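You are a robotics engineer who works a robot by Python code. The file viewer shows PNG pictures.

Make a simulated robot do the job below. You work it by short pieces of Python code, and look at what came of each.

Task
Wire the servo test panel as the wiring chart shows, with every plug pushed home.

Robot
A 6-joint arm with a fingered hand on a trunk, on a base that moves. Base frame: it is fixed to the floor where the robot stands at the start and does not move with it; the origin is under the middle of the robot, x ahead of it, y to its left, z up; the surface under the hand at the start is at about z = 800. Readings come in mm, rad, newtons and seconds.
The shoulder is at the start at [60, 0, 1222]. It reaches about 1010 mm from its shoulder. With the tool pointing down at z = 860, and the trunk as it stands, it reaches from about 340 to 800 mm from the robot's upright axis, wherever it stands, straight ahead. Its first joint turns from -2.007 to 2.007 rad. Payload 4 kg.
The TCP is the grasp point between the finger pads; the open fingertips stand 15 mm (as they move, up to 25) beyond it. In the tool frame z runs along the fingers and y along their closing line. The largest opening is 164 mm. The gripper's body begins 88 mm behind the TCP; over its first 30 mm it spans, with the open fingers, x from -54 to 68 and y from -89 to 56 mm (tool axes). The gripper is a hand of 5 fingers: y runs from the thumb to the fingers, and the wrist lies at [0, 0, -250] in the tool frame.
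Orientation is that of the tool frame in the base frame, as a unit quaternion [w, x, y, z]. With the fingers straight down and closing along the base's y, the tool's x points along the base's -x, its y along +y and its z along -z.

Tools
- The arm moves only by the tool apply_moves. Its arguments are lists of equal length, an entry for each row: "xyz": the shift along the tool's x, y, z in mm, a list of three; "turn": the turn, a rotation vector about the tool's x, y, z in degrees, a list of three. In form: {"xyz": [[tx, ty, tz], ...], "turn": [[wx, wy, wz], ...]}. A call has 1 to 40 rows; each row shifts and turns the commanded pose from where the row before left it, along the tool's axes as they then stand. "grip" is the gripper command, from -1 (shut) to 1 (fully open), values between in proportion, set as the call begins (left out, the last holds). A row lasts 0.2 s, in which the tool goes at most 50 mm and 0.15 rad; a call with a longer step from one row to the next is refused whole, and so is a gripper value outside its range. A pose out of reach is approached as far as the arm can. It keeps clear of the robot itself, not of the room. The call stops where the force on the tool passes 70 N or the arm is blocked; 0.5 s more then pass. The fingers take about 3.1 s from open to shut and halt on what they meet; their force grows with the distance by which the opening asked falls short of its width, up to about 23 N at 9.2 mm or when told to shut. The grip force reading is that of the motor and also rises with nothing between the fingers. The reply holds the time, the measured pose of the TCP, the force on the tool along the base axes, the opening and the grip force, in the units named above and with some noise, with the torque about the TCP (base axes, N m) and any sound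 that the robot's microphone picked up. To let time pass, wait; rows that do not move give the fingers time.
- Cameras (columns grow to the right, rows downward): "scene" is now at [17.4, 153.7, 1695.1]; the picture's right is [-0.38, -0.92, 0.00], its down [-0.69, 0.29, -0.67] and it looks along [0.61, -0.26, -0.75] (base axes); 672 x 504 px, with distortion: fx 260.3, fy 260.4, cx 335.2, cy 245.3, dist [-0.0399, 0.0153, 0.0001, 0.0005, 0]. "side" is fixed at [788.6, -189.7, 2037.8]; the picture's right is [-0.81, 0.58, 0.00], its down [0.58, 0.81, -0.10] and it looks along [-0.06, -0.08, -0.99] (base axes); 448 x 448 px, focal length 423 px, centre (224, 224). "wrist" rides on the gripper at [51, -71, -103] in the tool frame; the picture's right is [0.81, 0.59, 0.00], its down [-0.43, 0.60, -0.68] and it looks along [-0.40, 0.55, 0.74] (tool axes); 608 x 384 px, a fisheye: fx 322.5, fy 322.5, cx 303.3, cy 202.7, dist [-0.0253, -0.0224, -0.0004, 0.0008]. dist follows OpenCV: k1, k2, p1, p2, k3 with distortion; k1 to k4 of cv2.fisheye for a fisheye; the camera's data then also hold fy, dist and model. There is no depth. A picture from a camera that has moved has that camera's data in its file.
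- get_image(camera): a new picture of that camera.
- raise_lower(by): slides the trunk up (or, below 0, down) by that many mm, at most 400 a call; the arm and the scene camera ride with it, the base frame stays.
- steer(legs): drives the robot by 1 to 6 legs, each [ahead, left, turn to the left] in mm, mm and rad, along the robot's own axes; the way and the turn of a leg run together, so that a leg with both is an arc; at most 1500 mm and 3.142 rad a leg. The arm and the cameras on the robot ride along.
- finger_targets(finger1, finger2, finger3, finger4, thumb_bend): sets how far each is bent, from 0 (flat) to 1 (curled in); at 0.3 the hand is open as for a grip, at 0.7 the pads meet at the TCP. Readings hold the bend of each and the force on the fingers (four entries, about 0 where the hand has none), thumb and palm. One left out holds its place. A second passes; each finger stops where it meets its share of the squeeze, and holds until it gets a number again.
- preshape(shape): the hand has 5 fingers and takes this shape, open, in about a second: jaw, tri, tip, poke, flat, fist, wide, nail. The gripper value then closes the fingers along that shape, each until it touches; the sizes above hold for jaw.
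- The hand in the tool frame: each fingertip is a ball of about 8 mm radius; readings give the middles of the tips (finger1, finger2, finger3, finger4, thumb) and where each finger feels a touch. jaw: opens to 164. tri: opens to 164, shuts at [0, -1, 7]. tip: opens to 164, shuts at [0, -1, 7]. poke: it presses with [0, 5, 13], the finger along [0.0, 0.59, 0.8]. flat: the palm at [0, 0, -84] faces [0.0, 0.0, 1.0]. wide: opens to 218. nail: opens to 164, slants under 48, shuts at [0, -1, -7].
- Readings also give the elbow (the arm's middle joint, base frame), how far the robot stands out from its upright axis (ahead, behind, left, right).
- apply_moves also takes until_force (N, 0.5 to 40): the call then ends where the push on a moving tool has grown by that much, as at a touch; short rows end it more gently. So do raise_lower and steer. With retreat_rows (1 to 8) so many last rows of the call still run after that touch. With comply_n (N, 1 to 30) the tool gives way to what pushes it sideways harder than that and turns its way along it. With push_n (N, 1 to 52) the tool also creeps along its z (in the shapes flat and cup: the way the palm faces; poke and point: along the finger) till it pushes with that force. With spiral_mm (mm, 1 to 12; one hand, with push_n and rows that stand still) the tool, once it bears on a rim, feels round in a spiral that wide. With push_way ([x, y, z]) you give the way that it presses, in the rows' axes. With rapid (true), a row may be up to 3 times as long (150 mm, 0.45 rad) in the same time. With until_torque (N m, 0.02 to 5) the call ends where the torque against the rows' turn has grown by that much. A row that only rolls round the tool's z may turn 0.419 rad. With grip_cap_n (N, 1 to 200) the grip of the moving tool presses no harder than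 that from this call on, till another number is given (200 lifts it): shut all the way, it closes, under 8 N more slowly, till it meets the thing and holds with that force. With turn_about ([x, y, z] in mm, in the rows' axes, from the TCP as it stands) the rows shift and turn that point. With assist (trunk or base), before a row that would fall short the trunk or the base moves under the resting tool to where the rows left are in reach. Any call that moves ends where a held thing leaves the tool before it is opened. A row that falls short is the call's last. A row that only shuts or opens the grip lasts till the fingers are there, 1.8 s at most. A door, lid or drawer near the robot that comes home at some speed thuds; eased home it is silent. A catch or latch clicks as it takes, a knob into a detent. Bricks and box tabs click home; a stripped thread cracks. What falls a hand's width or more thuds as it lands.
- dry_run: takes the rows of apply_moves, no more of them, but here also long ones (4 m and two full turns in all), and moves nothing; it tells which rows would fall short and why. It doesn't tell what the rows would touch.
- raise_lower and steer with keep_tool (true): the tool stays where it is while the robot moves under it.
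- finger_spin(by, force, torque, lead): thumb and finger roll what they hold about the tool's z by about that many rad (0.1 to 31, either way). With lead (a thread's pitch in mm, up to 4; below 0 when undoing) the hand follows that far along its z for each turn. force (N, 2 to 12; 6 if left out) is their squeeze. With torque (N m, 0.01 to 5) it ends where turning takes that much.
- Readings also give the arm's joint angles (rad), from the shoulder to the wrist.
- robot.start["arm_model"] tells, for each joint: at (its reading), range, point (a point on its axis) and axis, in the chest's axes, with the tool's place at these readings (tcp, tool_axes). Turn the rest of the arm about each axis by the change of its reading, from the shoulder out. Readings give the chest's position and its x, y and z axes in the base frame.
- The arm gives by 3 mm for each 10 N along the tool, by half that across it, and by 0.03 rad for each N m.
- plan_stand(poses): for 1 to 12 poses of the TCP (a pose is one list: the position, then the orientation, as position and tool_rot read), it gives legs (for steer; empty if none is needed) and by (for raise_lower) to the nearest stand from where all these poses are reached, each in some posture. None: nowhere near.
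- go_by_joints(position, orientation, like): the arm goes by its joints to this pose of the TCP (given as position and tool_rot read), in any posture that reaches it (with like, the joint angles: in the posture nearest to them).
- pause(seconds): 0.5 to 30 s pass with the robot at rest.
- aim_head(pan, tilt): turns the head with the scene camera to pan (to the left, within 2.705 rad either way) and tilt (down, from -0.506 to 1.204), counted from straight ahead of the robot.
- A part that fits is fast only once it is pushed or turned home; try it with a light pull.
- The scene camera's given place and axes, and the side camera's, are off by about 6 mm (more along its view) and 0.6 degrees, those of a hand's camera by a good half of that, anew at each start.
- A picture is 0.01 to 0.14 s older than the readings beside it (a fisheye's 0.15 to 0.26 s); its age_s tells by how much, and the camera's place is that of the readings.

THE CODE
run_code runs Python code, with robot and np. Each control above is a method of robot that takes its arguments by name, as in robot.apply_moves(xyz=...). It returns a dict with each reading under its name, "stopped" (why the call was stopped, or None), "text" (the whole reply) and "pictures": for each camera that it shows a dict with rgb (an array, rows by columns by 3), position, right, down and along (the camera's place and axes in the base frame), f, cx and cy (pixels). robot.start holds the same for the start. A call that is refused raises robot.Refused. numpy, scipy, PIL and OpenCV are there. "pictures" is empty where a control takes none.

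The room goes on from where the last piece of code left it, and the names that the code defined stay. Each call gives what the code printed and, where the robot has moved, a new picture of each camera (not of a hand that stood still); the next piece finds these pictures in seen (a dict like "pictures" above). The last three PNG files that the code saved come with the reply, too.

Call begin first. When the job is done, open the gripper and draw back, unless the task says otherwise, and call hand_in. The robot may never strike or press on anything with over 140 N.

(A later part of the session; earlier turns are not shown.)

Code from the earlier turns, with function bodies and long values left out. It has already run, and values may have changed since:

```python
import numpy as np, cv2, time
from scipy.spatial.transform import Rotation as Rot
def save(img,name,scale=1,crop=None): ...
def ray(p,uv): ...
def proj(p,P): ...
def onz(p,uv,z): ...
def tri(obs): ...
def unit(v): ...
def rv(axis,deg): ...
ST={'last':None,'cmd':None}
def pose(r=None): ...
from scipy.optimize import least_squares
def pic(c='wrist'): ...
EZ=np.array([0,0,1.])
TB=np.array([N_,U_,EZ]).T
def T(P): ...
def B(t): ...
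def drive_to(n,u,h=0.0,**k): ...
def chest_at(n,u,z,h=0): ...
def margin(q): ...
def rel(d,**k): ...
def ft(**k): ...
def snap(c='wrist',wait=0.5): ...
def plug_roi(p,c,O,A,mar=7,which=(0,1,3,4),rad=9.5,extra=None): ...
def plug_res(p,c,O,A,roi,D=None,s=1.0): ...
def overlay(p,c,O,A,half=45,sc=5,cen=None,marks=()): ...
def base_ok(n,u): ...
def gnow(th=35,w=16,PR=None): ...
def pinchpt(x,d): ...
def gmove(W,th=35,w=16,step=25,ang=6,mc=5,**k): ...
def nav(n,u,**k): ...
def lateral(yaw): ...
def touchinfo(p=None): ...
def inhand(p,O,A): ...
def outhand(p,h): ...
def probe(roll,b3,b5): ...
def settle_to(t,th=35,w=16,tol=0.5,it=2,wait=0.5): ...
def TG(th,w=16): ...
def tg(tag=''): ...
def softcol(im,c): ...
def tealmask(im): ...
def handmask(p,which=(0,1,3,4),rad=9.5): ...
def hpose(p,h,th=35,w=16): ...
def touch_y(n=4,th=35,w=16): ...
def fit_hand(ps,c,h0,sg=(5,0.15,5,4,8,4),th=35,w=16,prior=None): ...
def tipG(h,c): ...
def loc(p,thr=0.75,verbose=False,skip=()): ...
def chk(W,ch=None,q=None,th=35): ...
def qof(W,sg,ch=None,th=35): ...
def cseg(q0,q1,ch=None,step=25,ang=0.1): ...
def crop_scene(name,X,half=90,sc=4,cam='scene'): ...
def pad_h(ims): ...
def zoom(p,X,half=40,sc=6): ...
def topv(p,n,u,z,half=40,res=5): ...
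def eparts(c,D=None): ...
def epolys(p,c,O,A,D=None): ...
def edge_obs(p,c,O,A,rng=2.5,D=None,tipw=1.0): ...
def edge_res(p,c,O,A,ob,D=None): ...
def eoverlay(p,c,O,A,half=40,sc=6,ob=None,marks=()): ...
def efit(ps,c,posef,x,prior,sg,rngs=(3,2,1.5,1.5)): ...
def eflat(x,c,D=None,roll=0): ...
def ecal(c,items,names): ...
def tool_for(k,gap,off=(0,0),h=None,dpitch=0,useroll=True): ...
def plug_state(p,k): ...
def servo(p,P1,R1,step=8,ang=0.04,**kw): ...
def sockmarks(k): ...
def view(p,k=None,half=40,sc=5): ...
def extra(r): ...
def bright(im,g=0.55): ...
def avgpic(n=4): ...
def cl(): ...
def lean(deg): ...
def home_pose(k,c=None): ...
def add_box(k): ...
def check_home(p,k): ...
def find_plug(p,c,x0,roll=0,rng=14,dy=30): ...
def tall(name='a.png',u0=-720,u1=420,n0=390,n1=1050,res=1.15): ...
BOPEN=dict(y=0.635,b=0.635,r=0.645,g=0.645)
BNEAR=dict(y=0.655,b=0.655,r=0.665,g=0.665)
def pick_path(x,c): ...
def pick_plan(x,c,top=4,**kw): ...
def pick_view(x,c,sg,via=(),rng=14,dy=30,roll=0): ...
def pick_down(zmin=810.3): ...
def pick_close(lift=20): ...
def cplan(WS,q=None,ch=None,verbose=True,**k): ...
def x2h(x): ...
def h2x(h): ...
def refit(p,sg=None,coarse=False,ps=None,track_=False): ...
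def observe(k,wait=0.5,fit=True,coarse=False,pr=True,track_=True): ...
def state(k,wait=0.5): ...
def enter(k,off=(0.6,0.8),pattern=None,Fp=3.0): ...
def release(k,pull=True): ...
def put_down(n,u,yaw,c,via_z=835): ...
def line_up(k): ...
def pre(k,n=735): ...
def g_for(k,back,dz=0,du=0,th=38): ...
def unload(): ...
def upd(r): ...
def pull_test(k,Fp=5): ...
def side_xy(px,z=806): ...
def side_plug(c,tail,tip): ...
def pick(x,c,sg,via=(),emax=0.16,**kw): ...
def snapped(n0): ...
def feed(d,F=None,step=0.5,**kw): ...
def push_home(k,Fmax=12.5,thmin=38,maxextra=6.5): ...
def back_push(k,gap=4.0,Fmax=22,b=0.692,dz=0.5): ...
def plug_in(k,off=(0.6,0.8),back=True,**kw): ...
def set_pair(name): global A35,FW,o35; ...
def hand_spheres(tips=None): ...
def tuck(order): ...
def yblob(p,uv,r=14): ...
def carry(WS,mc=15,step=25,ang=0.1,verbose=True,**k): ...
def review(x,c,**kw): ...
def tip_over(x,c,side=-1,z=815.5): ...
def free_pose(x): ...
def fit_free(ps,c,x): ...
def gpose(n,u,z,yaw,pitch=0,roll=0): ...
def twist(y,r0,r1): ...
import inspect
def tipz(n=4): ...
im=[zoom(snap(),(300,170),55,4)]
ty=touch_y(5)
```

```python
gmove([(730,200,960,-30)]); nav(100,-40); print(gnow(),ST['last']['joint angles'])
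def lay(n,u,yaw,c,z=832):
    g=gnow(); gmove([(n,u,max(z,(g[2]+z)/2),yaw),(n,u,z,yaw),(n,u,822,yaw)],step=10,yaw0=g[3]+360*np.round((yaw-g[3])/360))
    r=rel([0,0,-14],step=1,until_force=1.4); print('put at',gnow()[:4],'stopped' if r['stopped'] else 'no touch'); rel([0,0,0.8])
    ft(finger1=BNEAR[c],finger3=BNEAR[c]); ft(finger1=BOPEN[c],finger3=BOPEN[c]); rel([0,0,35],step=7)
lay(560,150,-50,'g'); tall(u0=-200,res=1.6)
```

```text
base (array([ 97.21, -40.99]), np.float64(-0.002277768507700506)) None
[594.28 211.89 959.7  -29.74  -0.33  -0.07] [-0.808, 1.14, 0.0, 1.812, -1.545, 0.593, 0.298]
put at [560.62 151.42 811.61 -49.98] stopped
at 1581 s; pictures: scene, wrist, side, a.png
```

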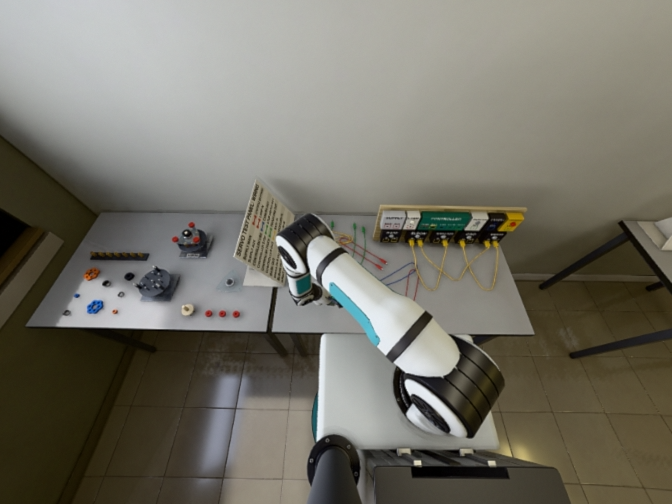

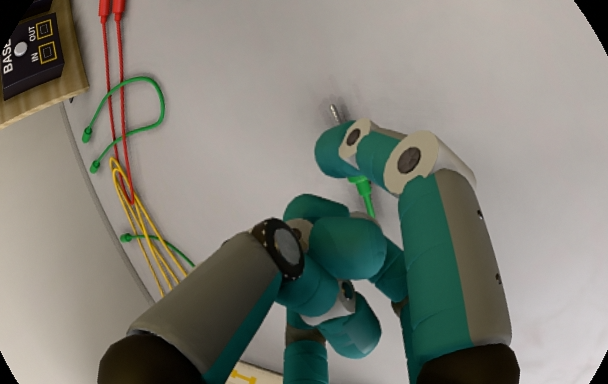

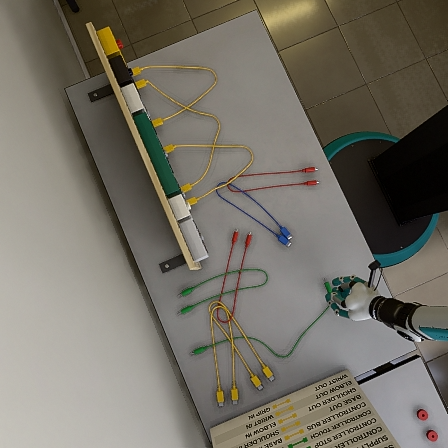

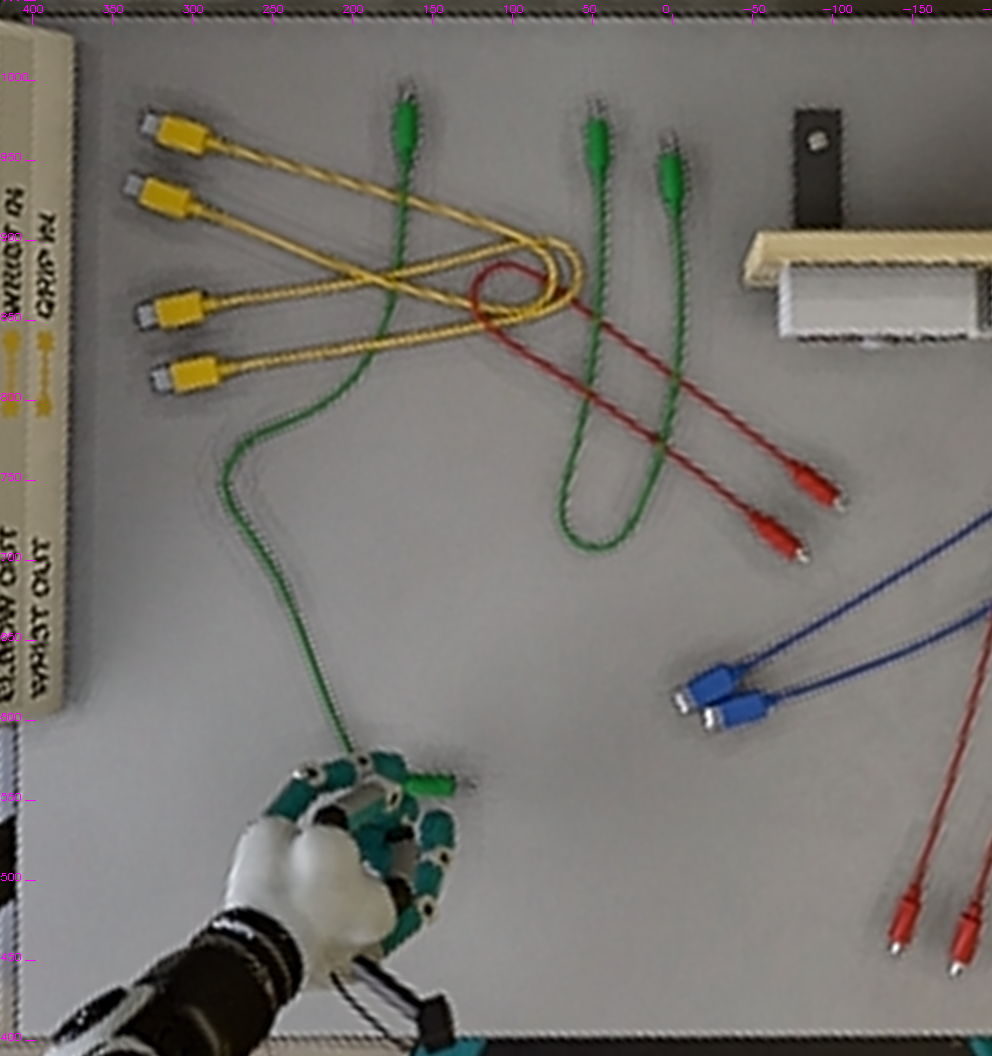

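```python
gmove([(560,150,930,-30)])
xy3=np.array([930,328,73.]); pick_plan(xy3,'y',top=8)
xy4=np.array([813,312,98.]); pick_plan(xy4,'y',top=4)
```

```text
0.37 250 0 1450 0.69 0.49 [-0.33, 1.49, 0.0, 1.19, 1.44, 0.49, 1.5] [-0.3, 1.44, 0.0, 1.15, 1.25, 0.53, 1.68]
0.37 250 0 1450 0.69 0.49 [-0.33, 1.49, 0.0, 1.19, -1.7, -0.49, -1.64] [-0.3, 1.44, 0.0, 1.15, -1.89, -0.53, -1.46]
0.36 300 -50 1450 0.9 0.44 [-0.45, 1.45, 0.0, 1.31, 1.7, 0.44, 1.33] [-0.41, 1.39, 0.0, 1.29, 1.49, 0.46, 1.52]
0.36 300 -50 1450 0.9 0.44 [-0.45, 1.45, 0.0, 1.31, -1.44, -0.44, -1.81] [-0.41, 1.39, 0.0, 1.29, -1.65, -0.46, -1.62]
0.36 300 -100 1450 0.75 0.4 [-0.53, 1.49, 0.0, 1.21, 1.64, 0.4, 1.48] [-0.48, 1.43, 0.0, 1.19, 1.42, 0.43, 1.68]
0.36 300 -100 1450 0.75 0.4 [-0.53, 1.49, 0.0, 1.21, -1.51, -0.4, -1.66] [-0.48, 1.43, 0.0, 1.19, -1.72, -0.43, -1.47]
0.35 350 -50 1450 0.91 0.45 [-0.49, 1.39, 0.0, 1.49, -1.15, -0.46, -2.09] [-0.44, 1.32, 0.0, 1.48, -1.37, -0.45, -1.9]
0.35 350 -50 1450 0.87 0.45 [-0.49, 1.39, 0.0, 1.49, 1.99, 0.46, 1.06] [-0.44, 1.32, 0.0, 1.48, 1.77, 0.45, 1.24]
{'table': 3.0, 'wall': 36.2}
0.38 200 0 1450 0.64 0.68 [-0.27, 1.47, 0.0, 1.24, 1.12, 0.68, 1.34] [-0.26, 1.44, 0.0, 1.17, 1.0, 0.74, 1.49]
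0.38 200 0 1450 0.64 0.68 [-0.27, 1.47, 0.0, 1.24, -2.02, -0.68, -1.8] [-0.26, 1.44, 0.0, 1.17, -2.14, -0.74, -1.66]
0.37 250 0 1450 0.74 0.63 [-0.29, 1.41, 0.0, 1.44, 1.3, 0.63, 1.14] [-0.28, 1.35, 0.0, 1.38, 1.16, 0.67, 1.31]
0.37 250 0 1450 0.74 0.63 [-0.29, 1.41, 0.0, 1.44, -1.84, -0.63, -2.0] [-0.28, 1.35, 0.0, 1.38, -1.98, -0.67, -1.83]
{'table': 3.0}
at 1583 s; pictures: scene, wrist, side
```

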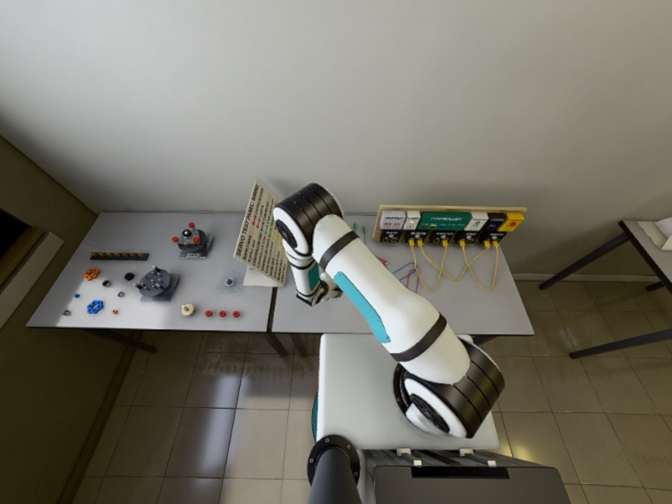

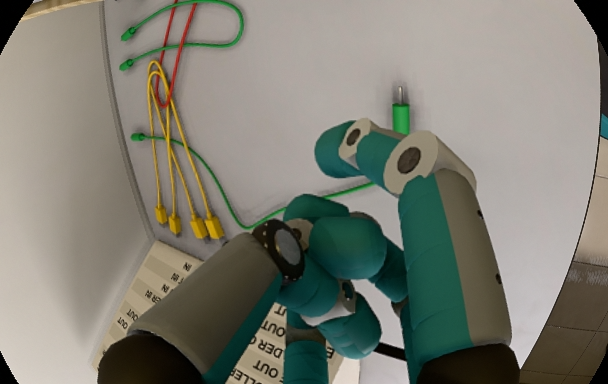

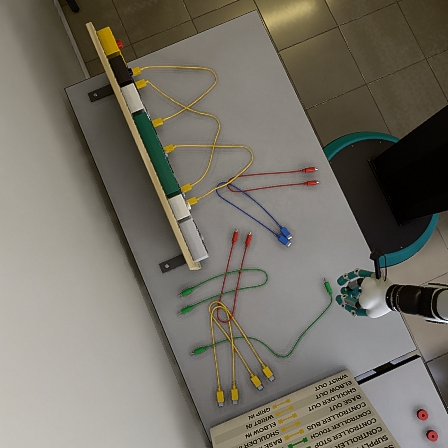

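```python
gmove([(600,120,1000,0)]); nav(250,-5)
W=pick_path(xy3,'y')
cplan([((780,150,1020,40),-1),(W[0],-1)])
q=qof(W[4],-1)
for WS in ([((890,230,1000,70),-1),((870,140,1120,60),-1),((850,130,1400,40),-1),((650,100,1400,20),-1)],
           [((890,230,1000,70),-1),((870,140,1120,60,-15),-1),((850,130,1400,40,-30),-1),((680,100,1400,20,-30),-1)]):
    try: cplan(WS,q)
    except Exception as e: print('err',e)
```

```text
base (array([248.07,  -4.25]), np.float64(-0.004220167799977997)) None
carry 36 rows margin 0.29 {} yaw 1..73 pitch -2..21 q [-0.34  1.39  1.28 -1.72 -0.49 -1.61]
carry 33 rows margin -0.26 {} yaw 73..20 pitch 0..4 q [-0.26 -0.58  2.63 -3.03 -0.48  0.46]
carry 31 rows margin -0.35 {} yaw 73..20 pitch -30..0 q [-0.17 -0.57  2.92 -0.48 -0.37 -2.14]
at 1586 s; pictures: scene, wrist, side
```

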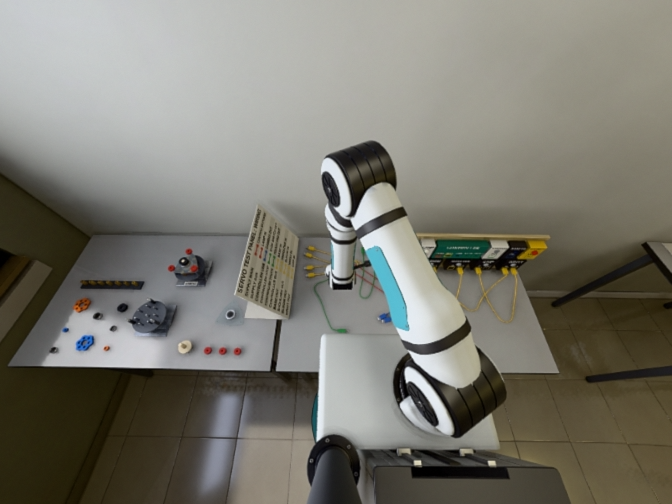

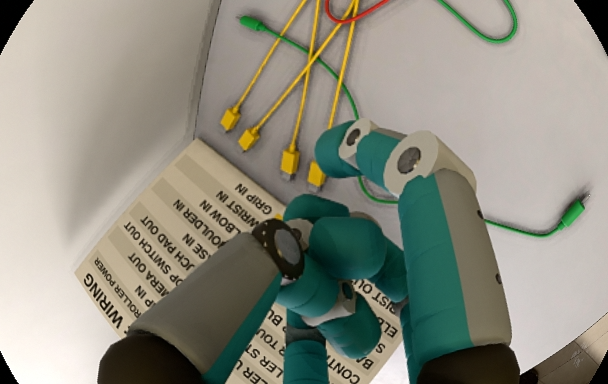

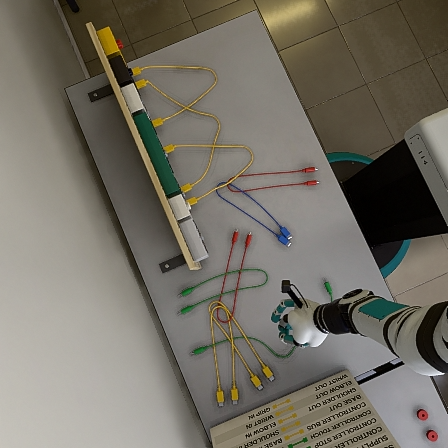

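```python
for b in [(250,-5),(150,0),(100,50)]:
  ch=chest_at(*b,1450)
  for z in (1250,1330,1400):
    out=[]
    for yw in (70,40,10):
      for pt in (0,-20,15):
        try: q=qof((880,140,z,yw,pt),-1,ch); out.append('%d/%d:%.2f'%(yw,pt,margin(q)))
        except Exception as e: out.append('x')
    print(b,z,' '.join(out), np.round(qof((880,140,z,70,0),-1,ch),2))
```

```text
(250, -5) 1250 70/0:0.64 70/-20:0.47 70/15:0.19 40/0:0.53 40/-20:0.37 40/15:0.07 10/0:0.47 10/-20:0.27 10/15:-0.21 [-0.02  0.55  0.    1.84 -2.22 -0.74 -1.27]
(250, -5) 1330 70/0:0.52 70/-20:0.43 70/15:0.12 40/0:0.53 40/-20:0.36 40/15:-0.01 10/0:-0.04 10/-20:0.27 10/15:-0.23 [-0.02  0.41  0.    1.81 -2.35 -0.85 -1.09]
(250, -5) 1400 70/0:0.43 70/-20:0.38 70/15:0.08 40/0:0.33 40/-20:0.39 40/15:-0.05 10/0:-0.14 10/-20:-0.03 10/15:-0.24 [-0.02  0.32  0.    1.75 -2.43 -0.96 -0.96]
(150, 0) 1250 70/0:0.51 70/-20:0.43 70/15:0.12 40/0:0.59 40/-20:0.70 40/15:0.01 10/0:-0.15 10/-20:0.43 10/15:-0.26 [-0.01  0.78  0.    1.44 -2.35 -0.86 -1.09]
(150, 0) 1330 70/0:0.43 70/-20:0.38 70/15:0.09 40/0:0.39 40/-20:0.69 40/15:-0.03 10/0:-0.21 10/-20:0.36 10/15:-0.26 [-0.01  0.67  0.    1.41 -2.43 -0.96 -0.97]
(150, 0) 1400 70/0:0.34 70/-20:0.33 70/15:0.06 40/0:0.28 40/-20:0.69 40/15:-0.06 10/0:-0.23 10/-20:0.04 10/15:-0.26 [-0.01  0.6   0.    1.34 -2.48 -1.07 -0.87]
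(100, 50) 1250 70/0:0.43 70/-20:0.33 70/15:0.10 40/0:0.50 40/-20:0.80 40/15:0.01 10/0:-0.13 10/-20:0.62 10/15:-0.25 [ 0.07  0.92  0.    1.18 -2.42 -0.99 -1.05]
(100, 50) 1330 70/0:0.32 70/-20:0.28 70/15:0.07 40/0:0.37 40/-20:0.80 40/15:-0.02 10/0:-0.19 10/-20:0.72 10/15:-0.25 [ 0.07  0.82  0.    1.14 -2.47 -1.09 -0.95]
(100, 50) 1400 70/0:0.21 70/-20:0.22 70/15:0.06 40/0:0.28 40/-20:0.78 40/15:-0.04 10/0:-0.21 10/-20:0.71 10/15:-0.26 [ 0.07  0.77  0.    1.06 -2.51 -1.2  -0.86]
at 1586 s; pictures: none, as the robot has not moved
```

```python
pick(xy3,'y',-1,via=[((780,150,1020,40),-1)])
```

```text
carry 36 rows margin 0.29 {} yaw 1..73 pitch -2..21 q [-0.34  1.39  1.28 -1.72 -0.49 -1.61]
plug [929.1  320.13  69.46] res 0.26
other roll res 0.30
at 1598 s; pictures: scene, wrist, side, a.png
```

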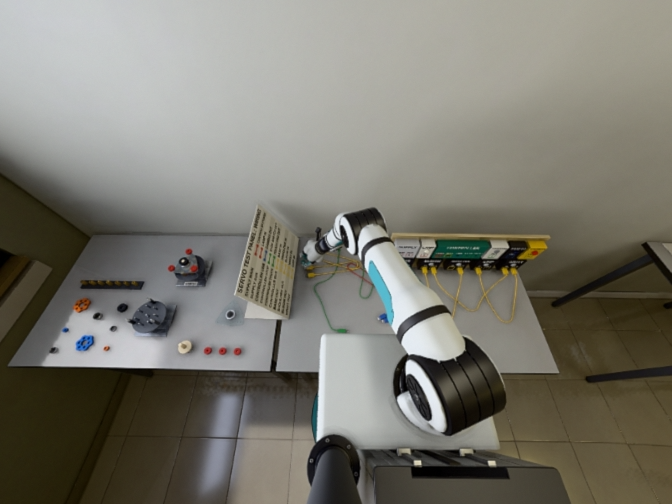

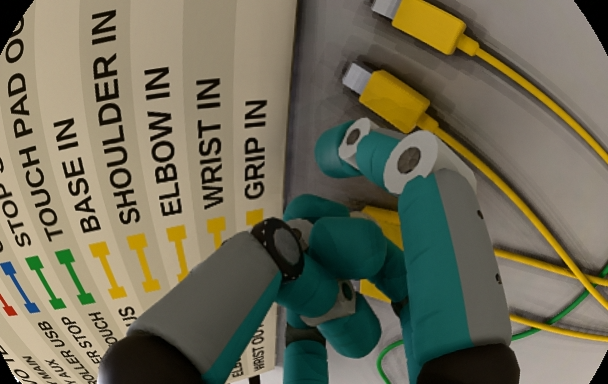

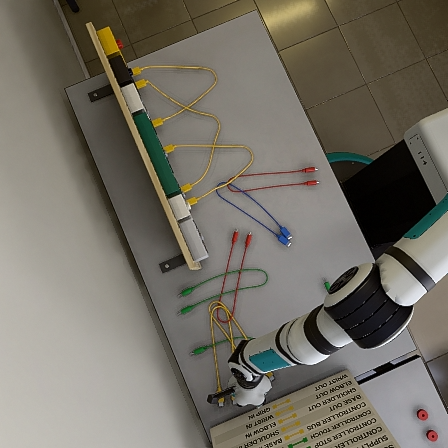

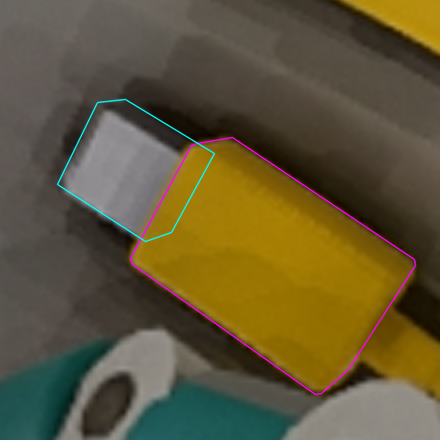

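```python
ft(finger1=0.635,finger3=0.635); ims=[]
try: ims.append(pick_down()); ims.append(pick_close())
finally: save(pad_h(ims),'a.png')
```

```text
down at [924.54 305.56 811.26] want [922.96 303.74] touch [(3, np.float64(799.5))] F [0.36, 0.51, 2.58]
 b [0.68, 0.8, 0.68, 0.93, 1.0] f3 [ 1.33 15.02  2.27] f1 [  0.39 -13.83   2.84] ff [8.4, 0.0, 8.5, 0.1, 0.1]
touch [ 1.47 -8.21  2.81] [1.18 8.07 2.43]
h [16.91  0.02 -0.63  0.35  2.03  0.24] e 0.39
at 1616 s; pictures: scene, wrist, side, a.png
```

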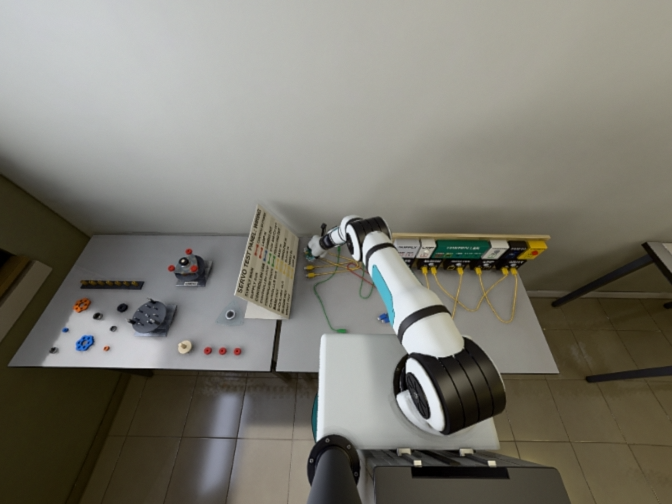

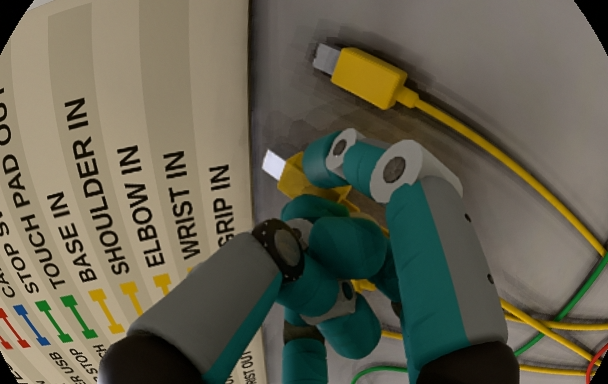

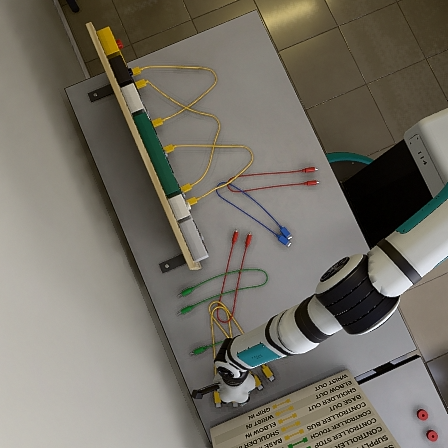

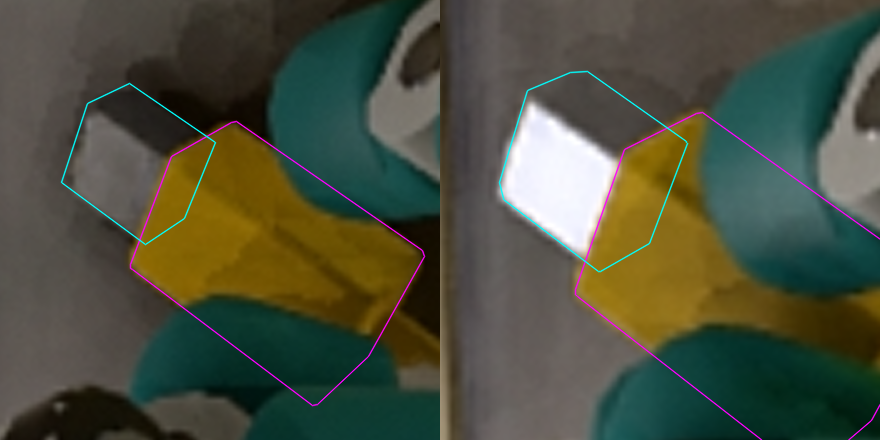

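```python
ims=[]
for W in [[(910,270,900,70),(890,210,980,70)],[(875,150,1060,70)],[(870,130,1140,70)]]:
    gmove(W,step=12); p=snap(); ims.append(p['rgb'])
tg(); save(np.vstack([np.hstack(ims[:2]),np.hstack([ims[2],cv2.resize(pic('scene')['rgb'][170:362,230:534],(608,384))])]),'a.png')
```

```text
b [0.68, 0.8, 0.68, 0.93, 1.0] f3 [ 1.33 15.02  2.27] f1 [  0.39 -13.83   2.84] ff [8.3, 0.1, 8.3, 0.1, 0.0]
at 1626 s; pictures: scene, wrist, side, a.png
```

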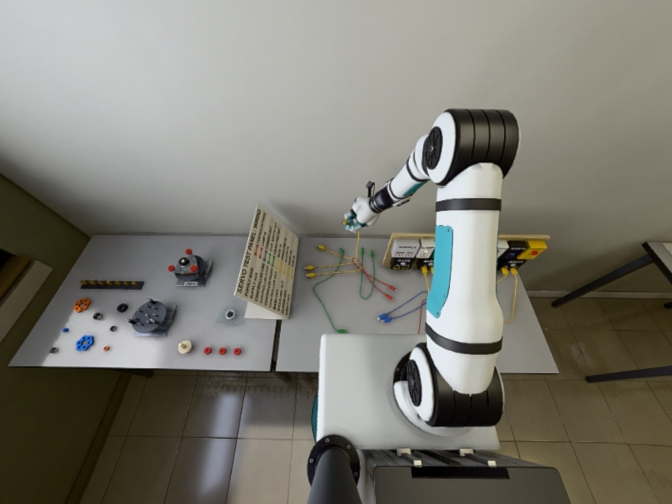

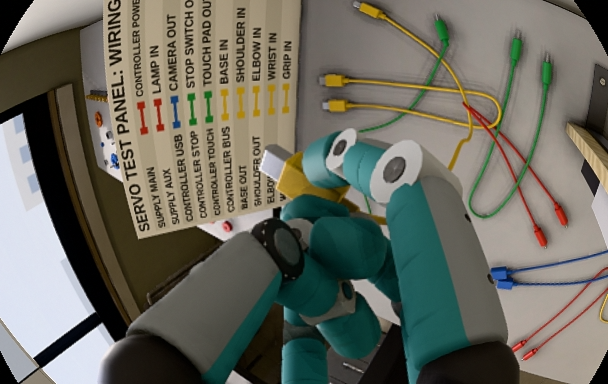

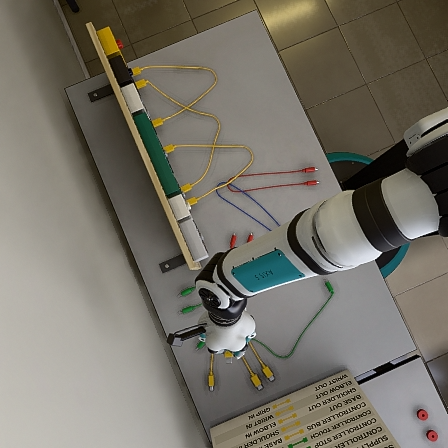

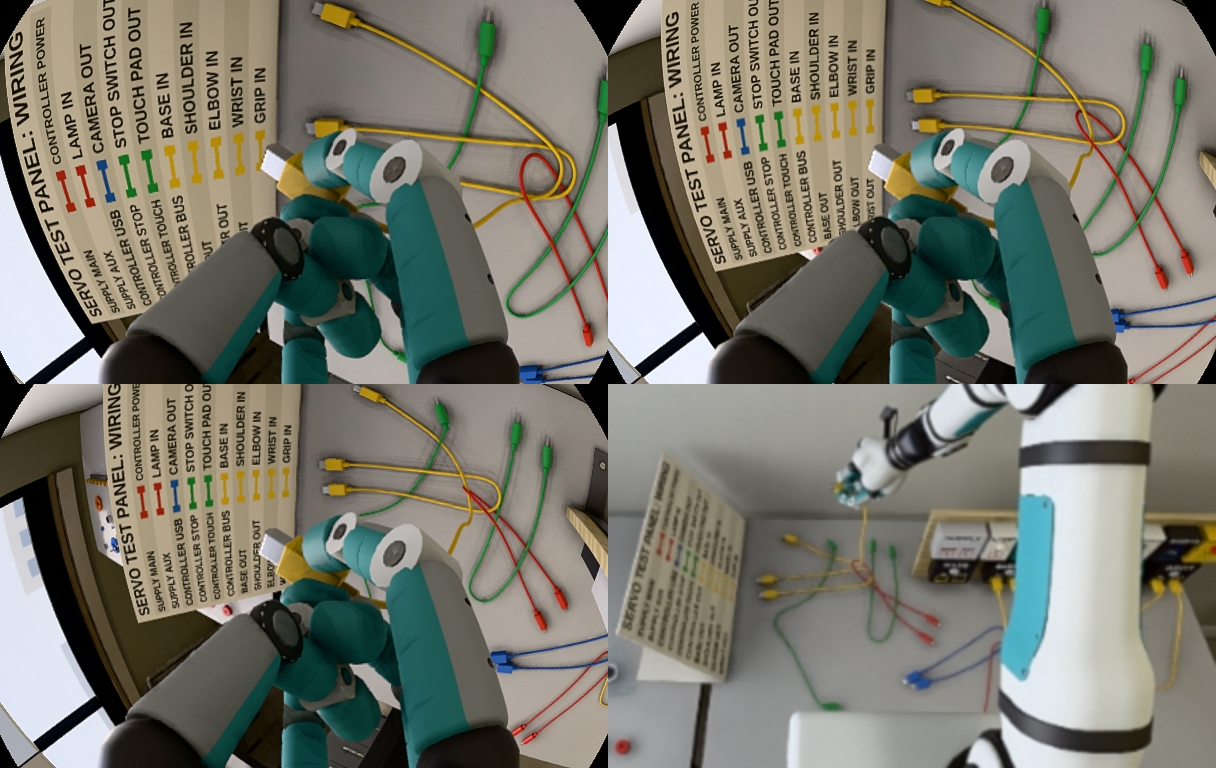

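```python
def sc_crop(x0=230,y0=170): return cv2.resize(pic('scene')['rgb'][y0:y0+192,x0:x0+304],(608,384),interpolation=cv2.INTER_CUBIC)
ims=[]
for W in [[(865,115,1200,70)],[(865,110,1260,70)],[(865,110,1320,70)]]:
    gmove(W,step=10); p=snap(); ims.append(p['rgb']); print(ST['last']['mean force'])
tg(); save(np.vstack([np.hstack(ims[:2]),np.hstack([ims[2],sc_crop()])]),'a.png')
```

```text
[-0.23, 0.19, -0.66]
[-0.16, -0.19, -0.42]
[-0.13, -0.23, -0.11]
 b [0.68, 0.8, 0.68, 0.94, 1.0] f3 [ 1.33 15.02  2.27] f1 [  0.39 -13.83   2.84] ff [8.3, 0.0, 8.3, 0.1, 0.0]
at 1633 s; pictures: scene, wrist, side, a.png
```

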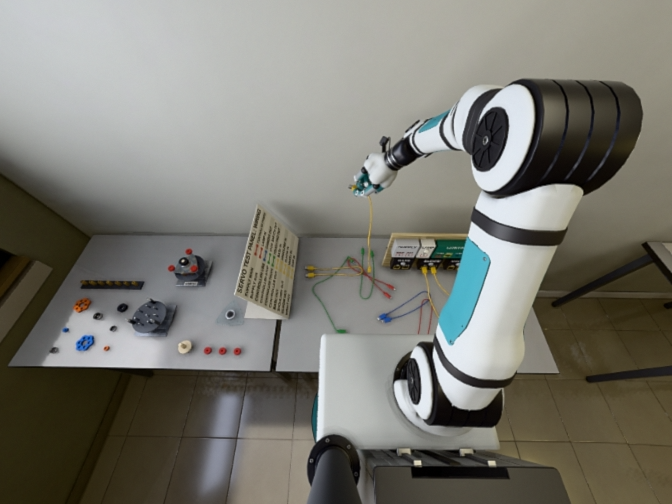

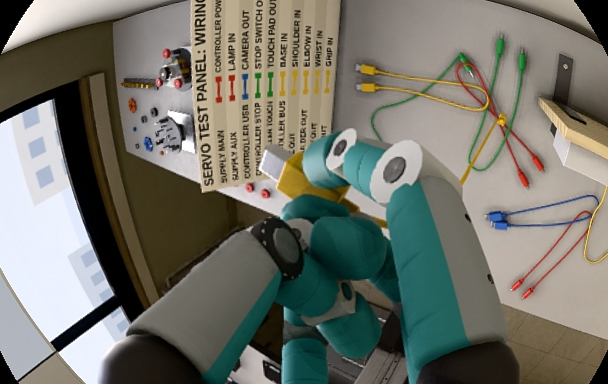

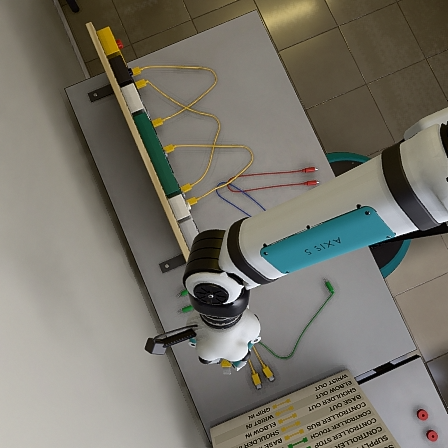

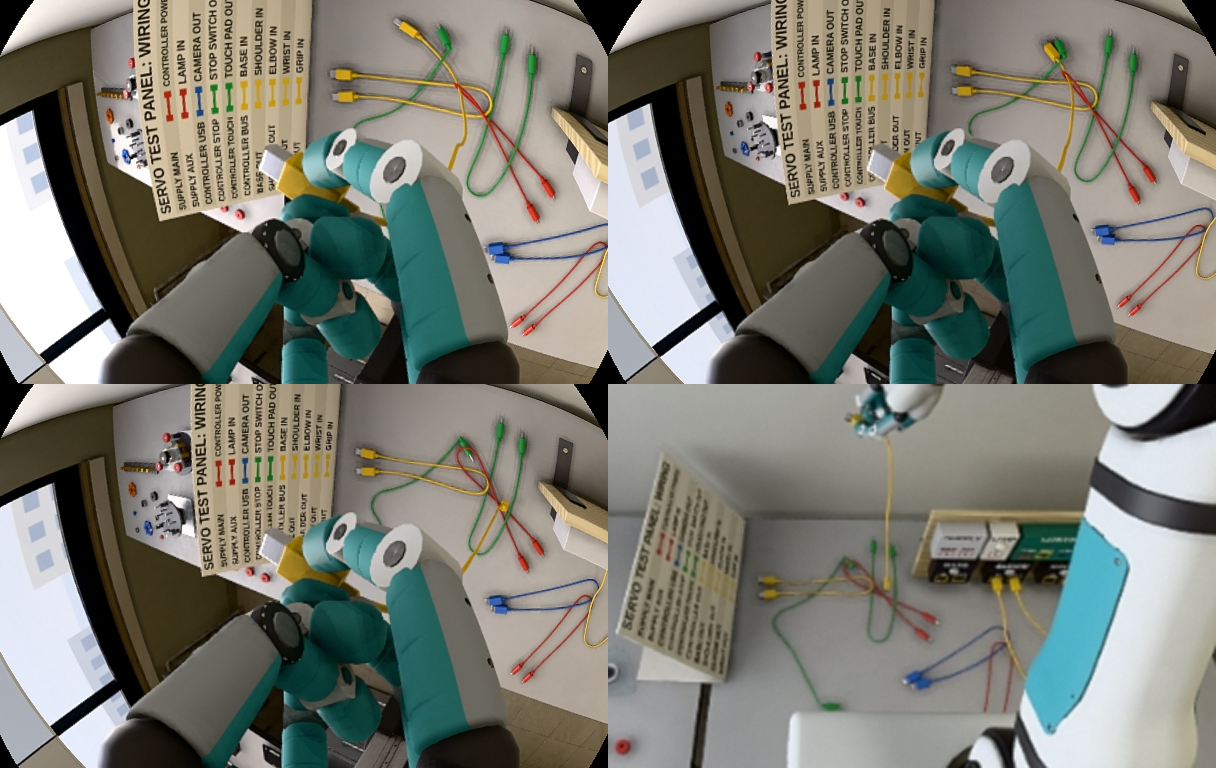

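```python
gmove([(860,120,1380,60)],step=10); nav(100,0); upd(robot.pause(seconds=2)); p=snap(); s=pic('scene'); g=gnow(); print(g)
X=(g[0]-25,g[1]-45,850)
save(pad_h([zoom(p,X,45,6),zoom(s,X,45,6)]),'a.png')
```

```text
base (array([99.04,  0.2 ]), np.float64(-0.008102075127302544)) None
[ 711.94  124.32 1376.93   59.73   -0.07    0.35]
at 1644 s; pictures: scene, wrist, side, a.png
```

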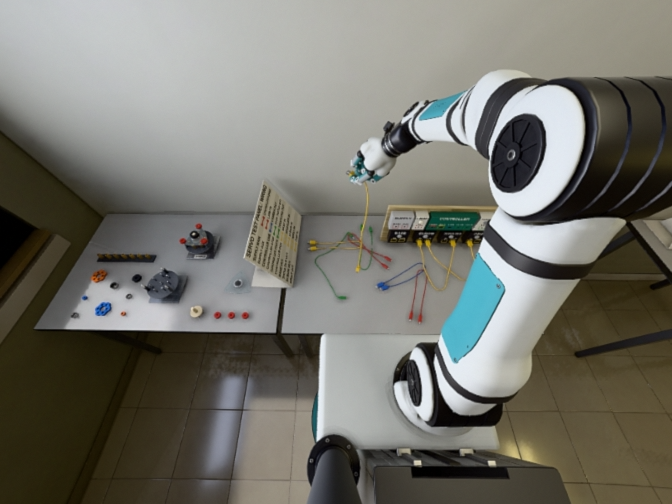

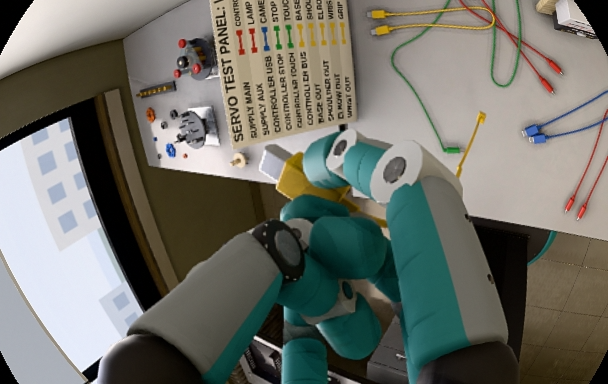

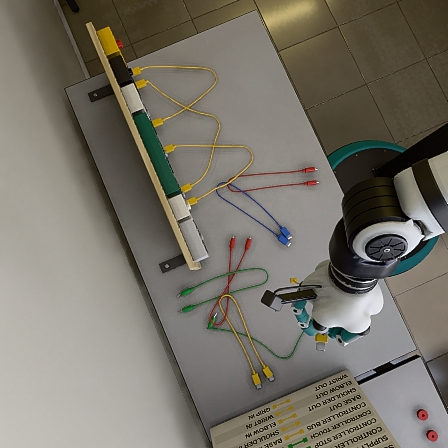

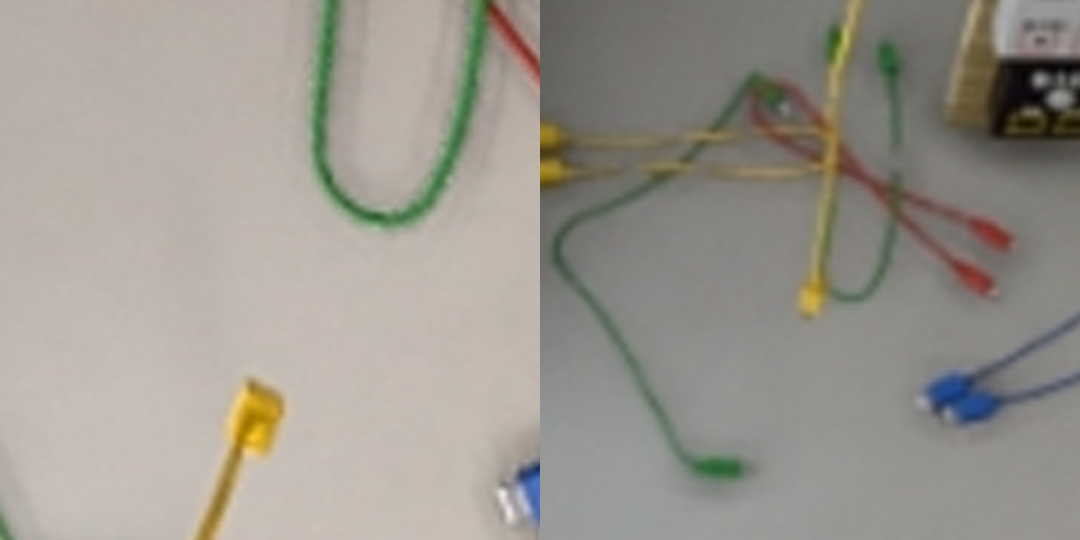

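```python
def hang_fit(p,c,px,z=850,show=True):
    X=T(onz(p,px,z+13)[0]); out=[]
    for a in range(0,180,15):
        def ps(v):
            A=TB@Rot.from_rotvec(np.radians([v[2],v[3],0])).as_matrix()@rv(EZ,a)@rv([0,1,0],90); return B([X[0]+v[0],X[1]+v[1],z+13])+A[:,0]*13,A
        roi=plug_roi(p,c,*ps(np.zeros(4)),mar=5)
        f=lambda d:np.r_[plug_res(p,c,*ps((d-1)*[1,1,4,4]),roi,s=0.7),(d[2:]-1)*0.1]
        r=least_squares(f,np.ones(4),loss='soft_l1',f_scale=0.3,diff_step=0.1,max_nfev=20); out.append((a,round(float(np.sqrt((r.fun**2).sum())),2),((r.x-1)*[1,1,4,4]).round(0).tolist(),ps((r.x-1)*[1,1,4,4])))
    for o in out: print(o[:3])
    b=min(out,key=lambda o:o[1]); return X,b
uv=proj(p,B(X))[0]; px=uv+(np.array([255,415])/6-45); Xh,b=hang_fit(p,'y',px); print(Xh)
save(pad_h([overlay(p,'y',*b[3],half=15,sc=16),zoom(p,px,15,16)]),'a.png')
```

```text
(0, 3.42, [-2.0, 0.0, 2.0, -3.0])
(15, 4.02, [-2.0, 0.0, 4.0, -0.0])
(30, 4.09, [-2.0, 0.0, 2.0, 1.0])
(45, 3.77, [-1.0, 0.0, 2.0, 3.0])
(60, 2.9, [-1.0, 0.0, 2.0, 3.0])
(75, 2.86, [-1.0, 0.0, 3.0, 4.0])
(90, 3.32, [-2.0, 0.0, -2.0, 4.0])
(105, 3.95, [-2.0, 0.0, -3.0, 3.0])
(120, 4.16, [-1.0, 0.0, -5.0, 5.0])
(135, 3.72, [-1.0, 0.0, -5.0, 3.0])
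(150, 3.17, [-1.0, 0.0, -4.0, -1.0])
(165, 3.13, [-1.0, -0.0, -2.0, -3.0])
[641.75  83.6  863.  ]
at 1644 s; pictures: a.png
```

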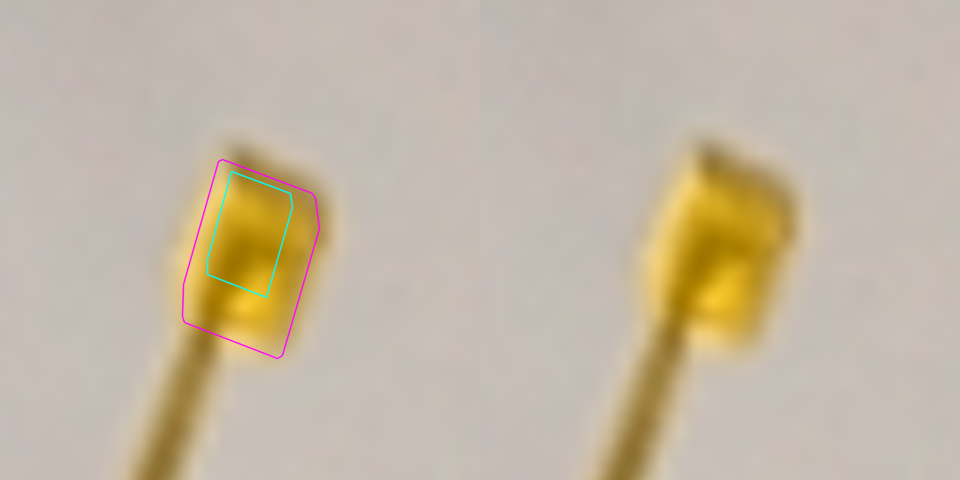

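```python
for b in [(0,0),(0,150),(-50,150),(0,250),(-100,50)]:
  ch=chest_at(*b,1450); out=[]
  for z in (1370,1250,1150):
    for pt in (-15,-30,-45):
        try: q=qof((586,-96,z,-35,pt),-1,ch); out.append('%d/%d:%.2f'%(z,pt,margin(q)))
        except Exception as e: out.append('x')
  print(b,' '.join(out),np.round(qof((586,-96,1370,-35,-30),-1,ch),2))
```

```text
(0, 0) 1370/-15:0.25 1370/-30:-0.08 1370/-45:0.09 1250/-15:-0.02 1250/-30:0.17 1250/-45:0.08 1150/-15:0.29 1150/-30:0.28 1150/-45:-0.04 [-0.11  0.12  0.    2.42  1.07 -0.75 -3.09]
(0, 150) 1370/-15:0.30 1370/-30:0.18 1370/-45:0.13 1250/-15:0.20 1250/-30:0.22 1250/-45:0.12 1150/-15:0.36 1150/-30:0.33 1150/-45:-0.03 [ 0.32  0.16  0.    2.38  0.5  -0.57 -2.82]
(-50, 150) 1370/-15:0.47 1370/-30:0.10 1370/-45:0.27 1250/-15:0.07 1250/-30:0.33 1250/-45:0.21 1150/-15:0.29 1150/-30:0.42 1150/-45:0.07 [ 0.29  0.26  0.    2.23  0.6  -0.54 -2.9 ]
(0, 250) 1370/-15:-0.05 1370/-30:0.32 1370/-45:0.26 1250/-15:0.42 1250/-30:0.35 1250/-45:0.21 1150/-15:0.46 1150/-30:0.45 1150/-45:0.06 [ 0.56  0.25  0.    2.24  0.09 -0.49 -2.57]
(-100, 50) 1370/-15:0.57 1370/-30:-0.14 1370/-45:0.14 1250/-15:-0.06 1250/-30:0.17 1250/-45:0.24 1150/-15:0.10 1150/-30:0.31 1150/-45:0.13 [ 0.03  0.33  0.    2.12  1.   -0.63  3.14]
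at 1644 s; pictures: none, as the robot has not moved
```

```python
nav(10,0); r=drive_to(0,250,keep_tool=True); print(r['stopped'],gnow(),r['joint angles'])
carry([((640,30,1385,20,-25),-1),((586,-90,1380,-35,-30),-1)],step=15,ang=0.06); upd(robot.pause(seconds=3)); tg()
p=snap(); s=pic('scene'); save(pad_h([p['rgb'],sc_crop(300,170)]),'a.png')
```

```text
base (array([10.55, -0.1 ]), np.float64(-0.006356091601278174)) None
base (array([  2.6 , 245.77]), np.float64(-0.010868030561881542)) None
None [ 623.36  117.76 1377.07   59.58   -0.07    0.31] [0.463, 0.422, 0.0, 1.665, -2.452, -1.127, -1.213]
carry 37 rows margin 0.28 {} yaw 57..-35 pitch -33..-2 q [ 0.53  0.21  2.26  0.13 -0.47 -2.6 ]
 b [0.68, 0.8, 0.68, 0.93, 1.0] f3 [ 1.33 15.02  2.27] f1 [  1.18 -13.67   1.92] ff [8.5, 0.1, 8.6, 0.1, 0.0]
at 1668 s; pictures: scene, wrist, side, a.png
```

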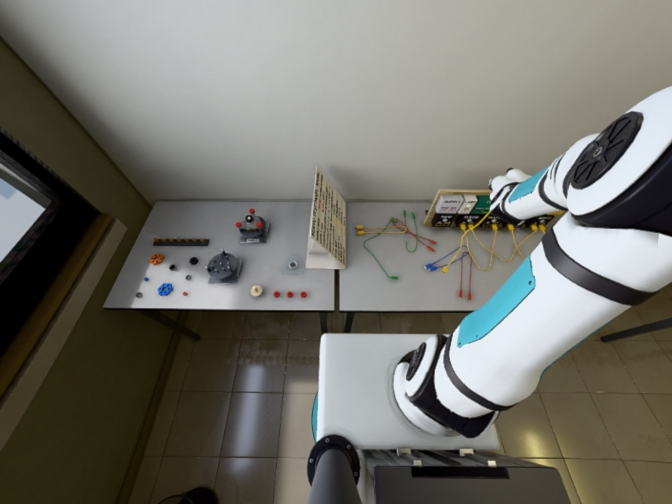

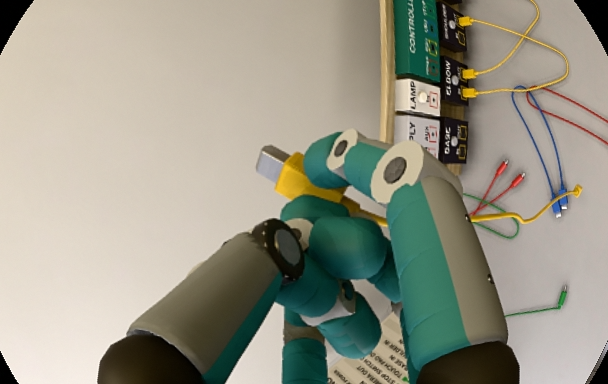

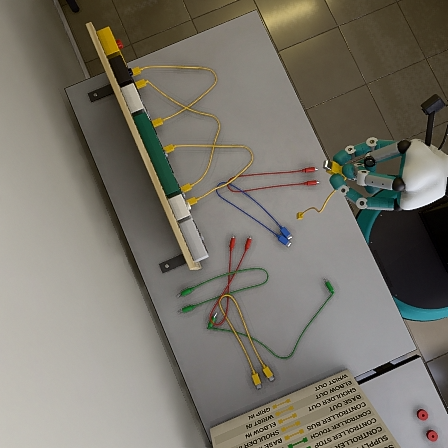

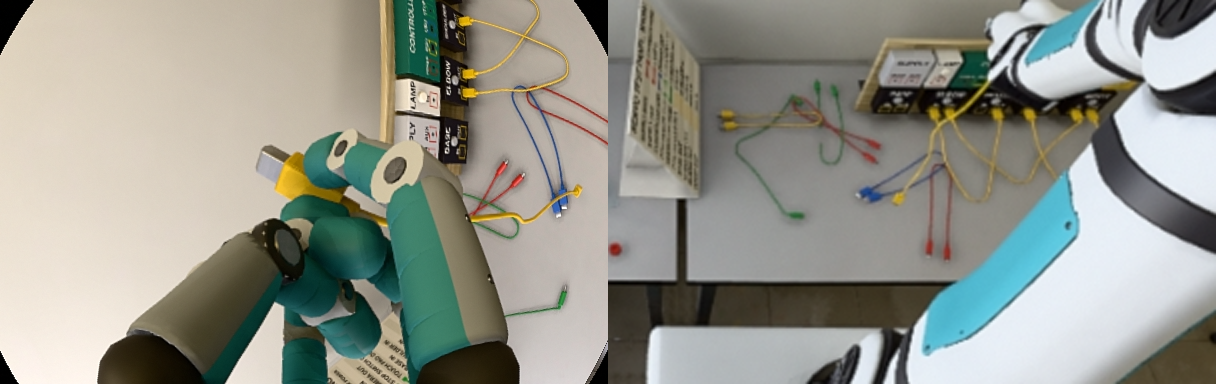

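```python
sdp=pic('side'); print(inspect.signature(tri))
def tri2(ps,pxs):
    A=np.zeros((3,3)); b=np.zeros(3)
    for q,px in zip(ps,pxs):
        d=unit(np.array(ray(q,px)).reshape(-1)); M=np.eye(3)-np.outer(d,d); A+=M; b+=M@q['position']
    return T(np.linalg.solve(A,b))
X=tri2([p,s,sdp],[(578,191),(445.5,269),(300,215.5)]); print(X)
Xh,b=hang_fit(p,'y',(578,191),z=X[2]-13); print(Xh)
save(pad_h([overlay(p,'y',*b[3],half=15,sc=16),zoom(sdp,(300,215.5),15,16)]),'a.png')
```

```text
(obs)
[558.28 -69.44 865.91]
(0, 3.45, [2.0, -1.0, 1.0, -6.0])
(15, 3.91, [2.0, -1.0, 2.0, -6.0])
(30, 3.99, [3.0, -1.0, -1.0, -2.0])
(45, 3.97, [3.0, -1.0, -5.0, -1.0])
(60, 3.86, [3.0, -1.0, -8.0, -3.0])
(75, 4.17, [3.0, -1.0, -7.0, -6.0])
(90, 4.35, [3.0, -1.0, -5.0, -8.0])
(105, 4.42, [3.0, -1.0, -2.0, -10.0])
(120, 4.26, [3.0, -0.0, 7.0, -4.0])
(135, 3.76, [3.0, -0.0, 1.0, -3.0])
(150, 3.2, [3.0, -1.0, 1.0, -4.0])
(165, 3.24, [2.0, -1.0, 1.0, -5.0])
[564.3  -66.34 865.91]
at 1668 s; pictures: a.png
```

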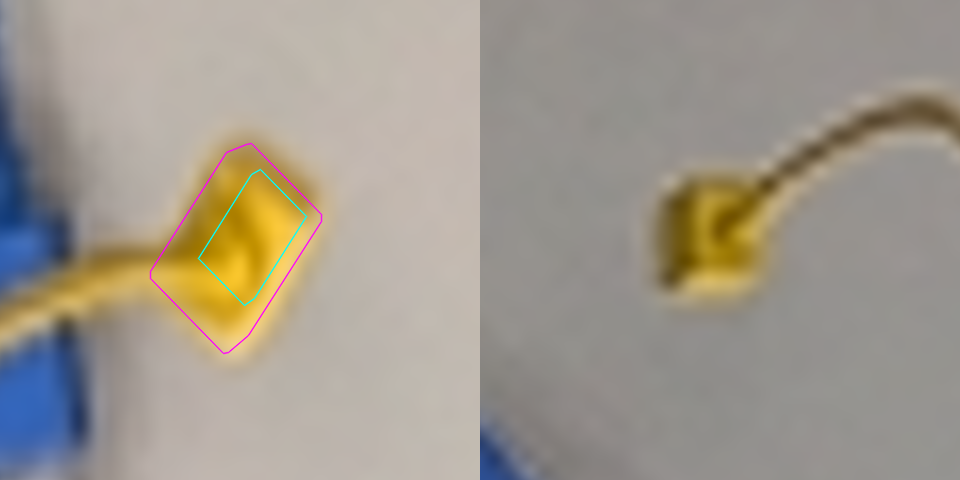

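```python
drive_to(-50,275); g=gnow(); print(g); upd(robot.pause(seconds=2))
d=np.array([np.cos(np.radians(-28)),np.sin(np.radians(-28))])
gmove([(*g[:2],1342,-35,-30)],step=5); upd(robot.pause(seconds=1))
gmove([(*(g[:2]+d*35),1332,-35,-30),(*(g[:2]+d*70),1305,-35,-30),(*(g[:2]+d*95),1265,-35,-30)],step=5)
p=snap(); sdp=pic('side'); save(pad_h([p['rgb'],topv(sdp,530,-60,806,half=80,res=3)]),'a.png')
```

```text
base (array([-53.81, 277.17]), np.float64(0.000488917933821581)) None
[ 535.51  -51.2  1379.71  -34.44  -30.08    0.13]
at 1682 s; pictures: scene, wrist, side, a.png
```

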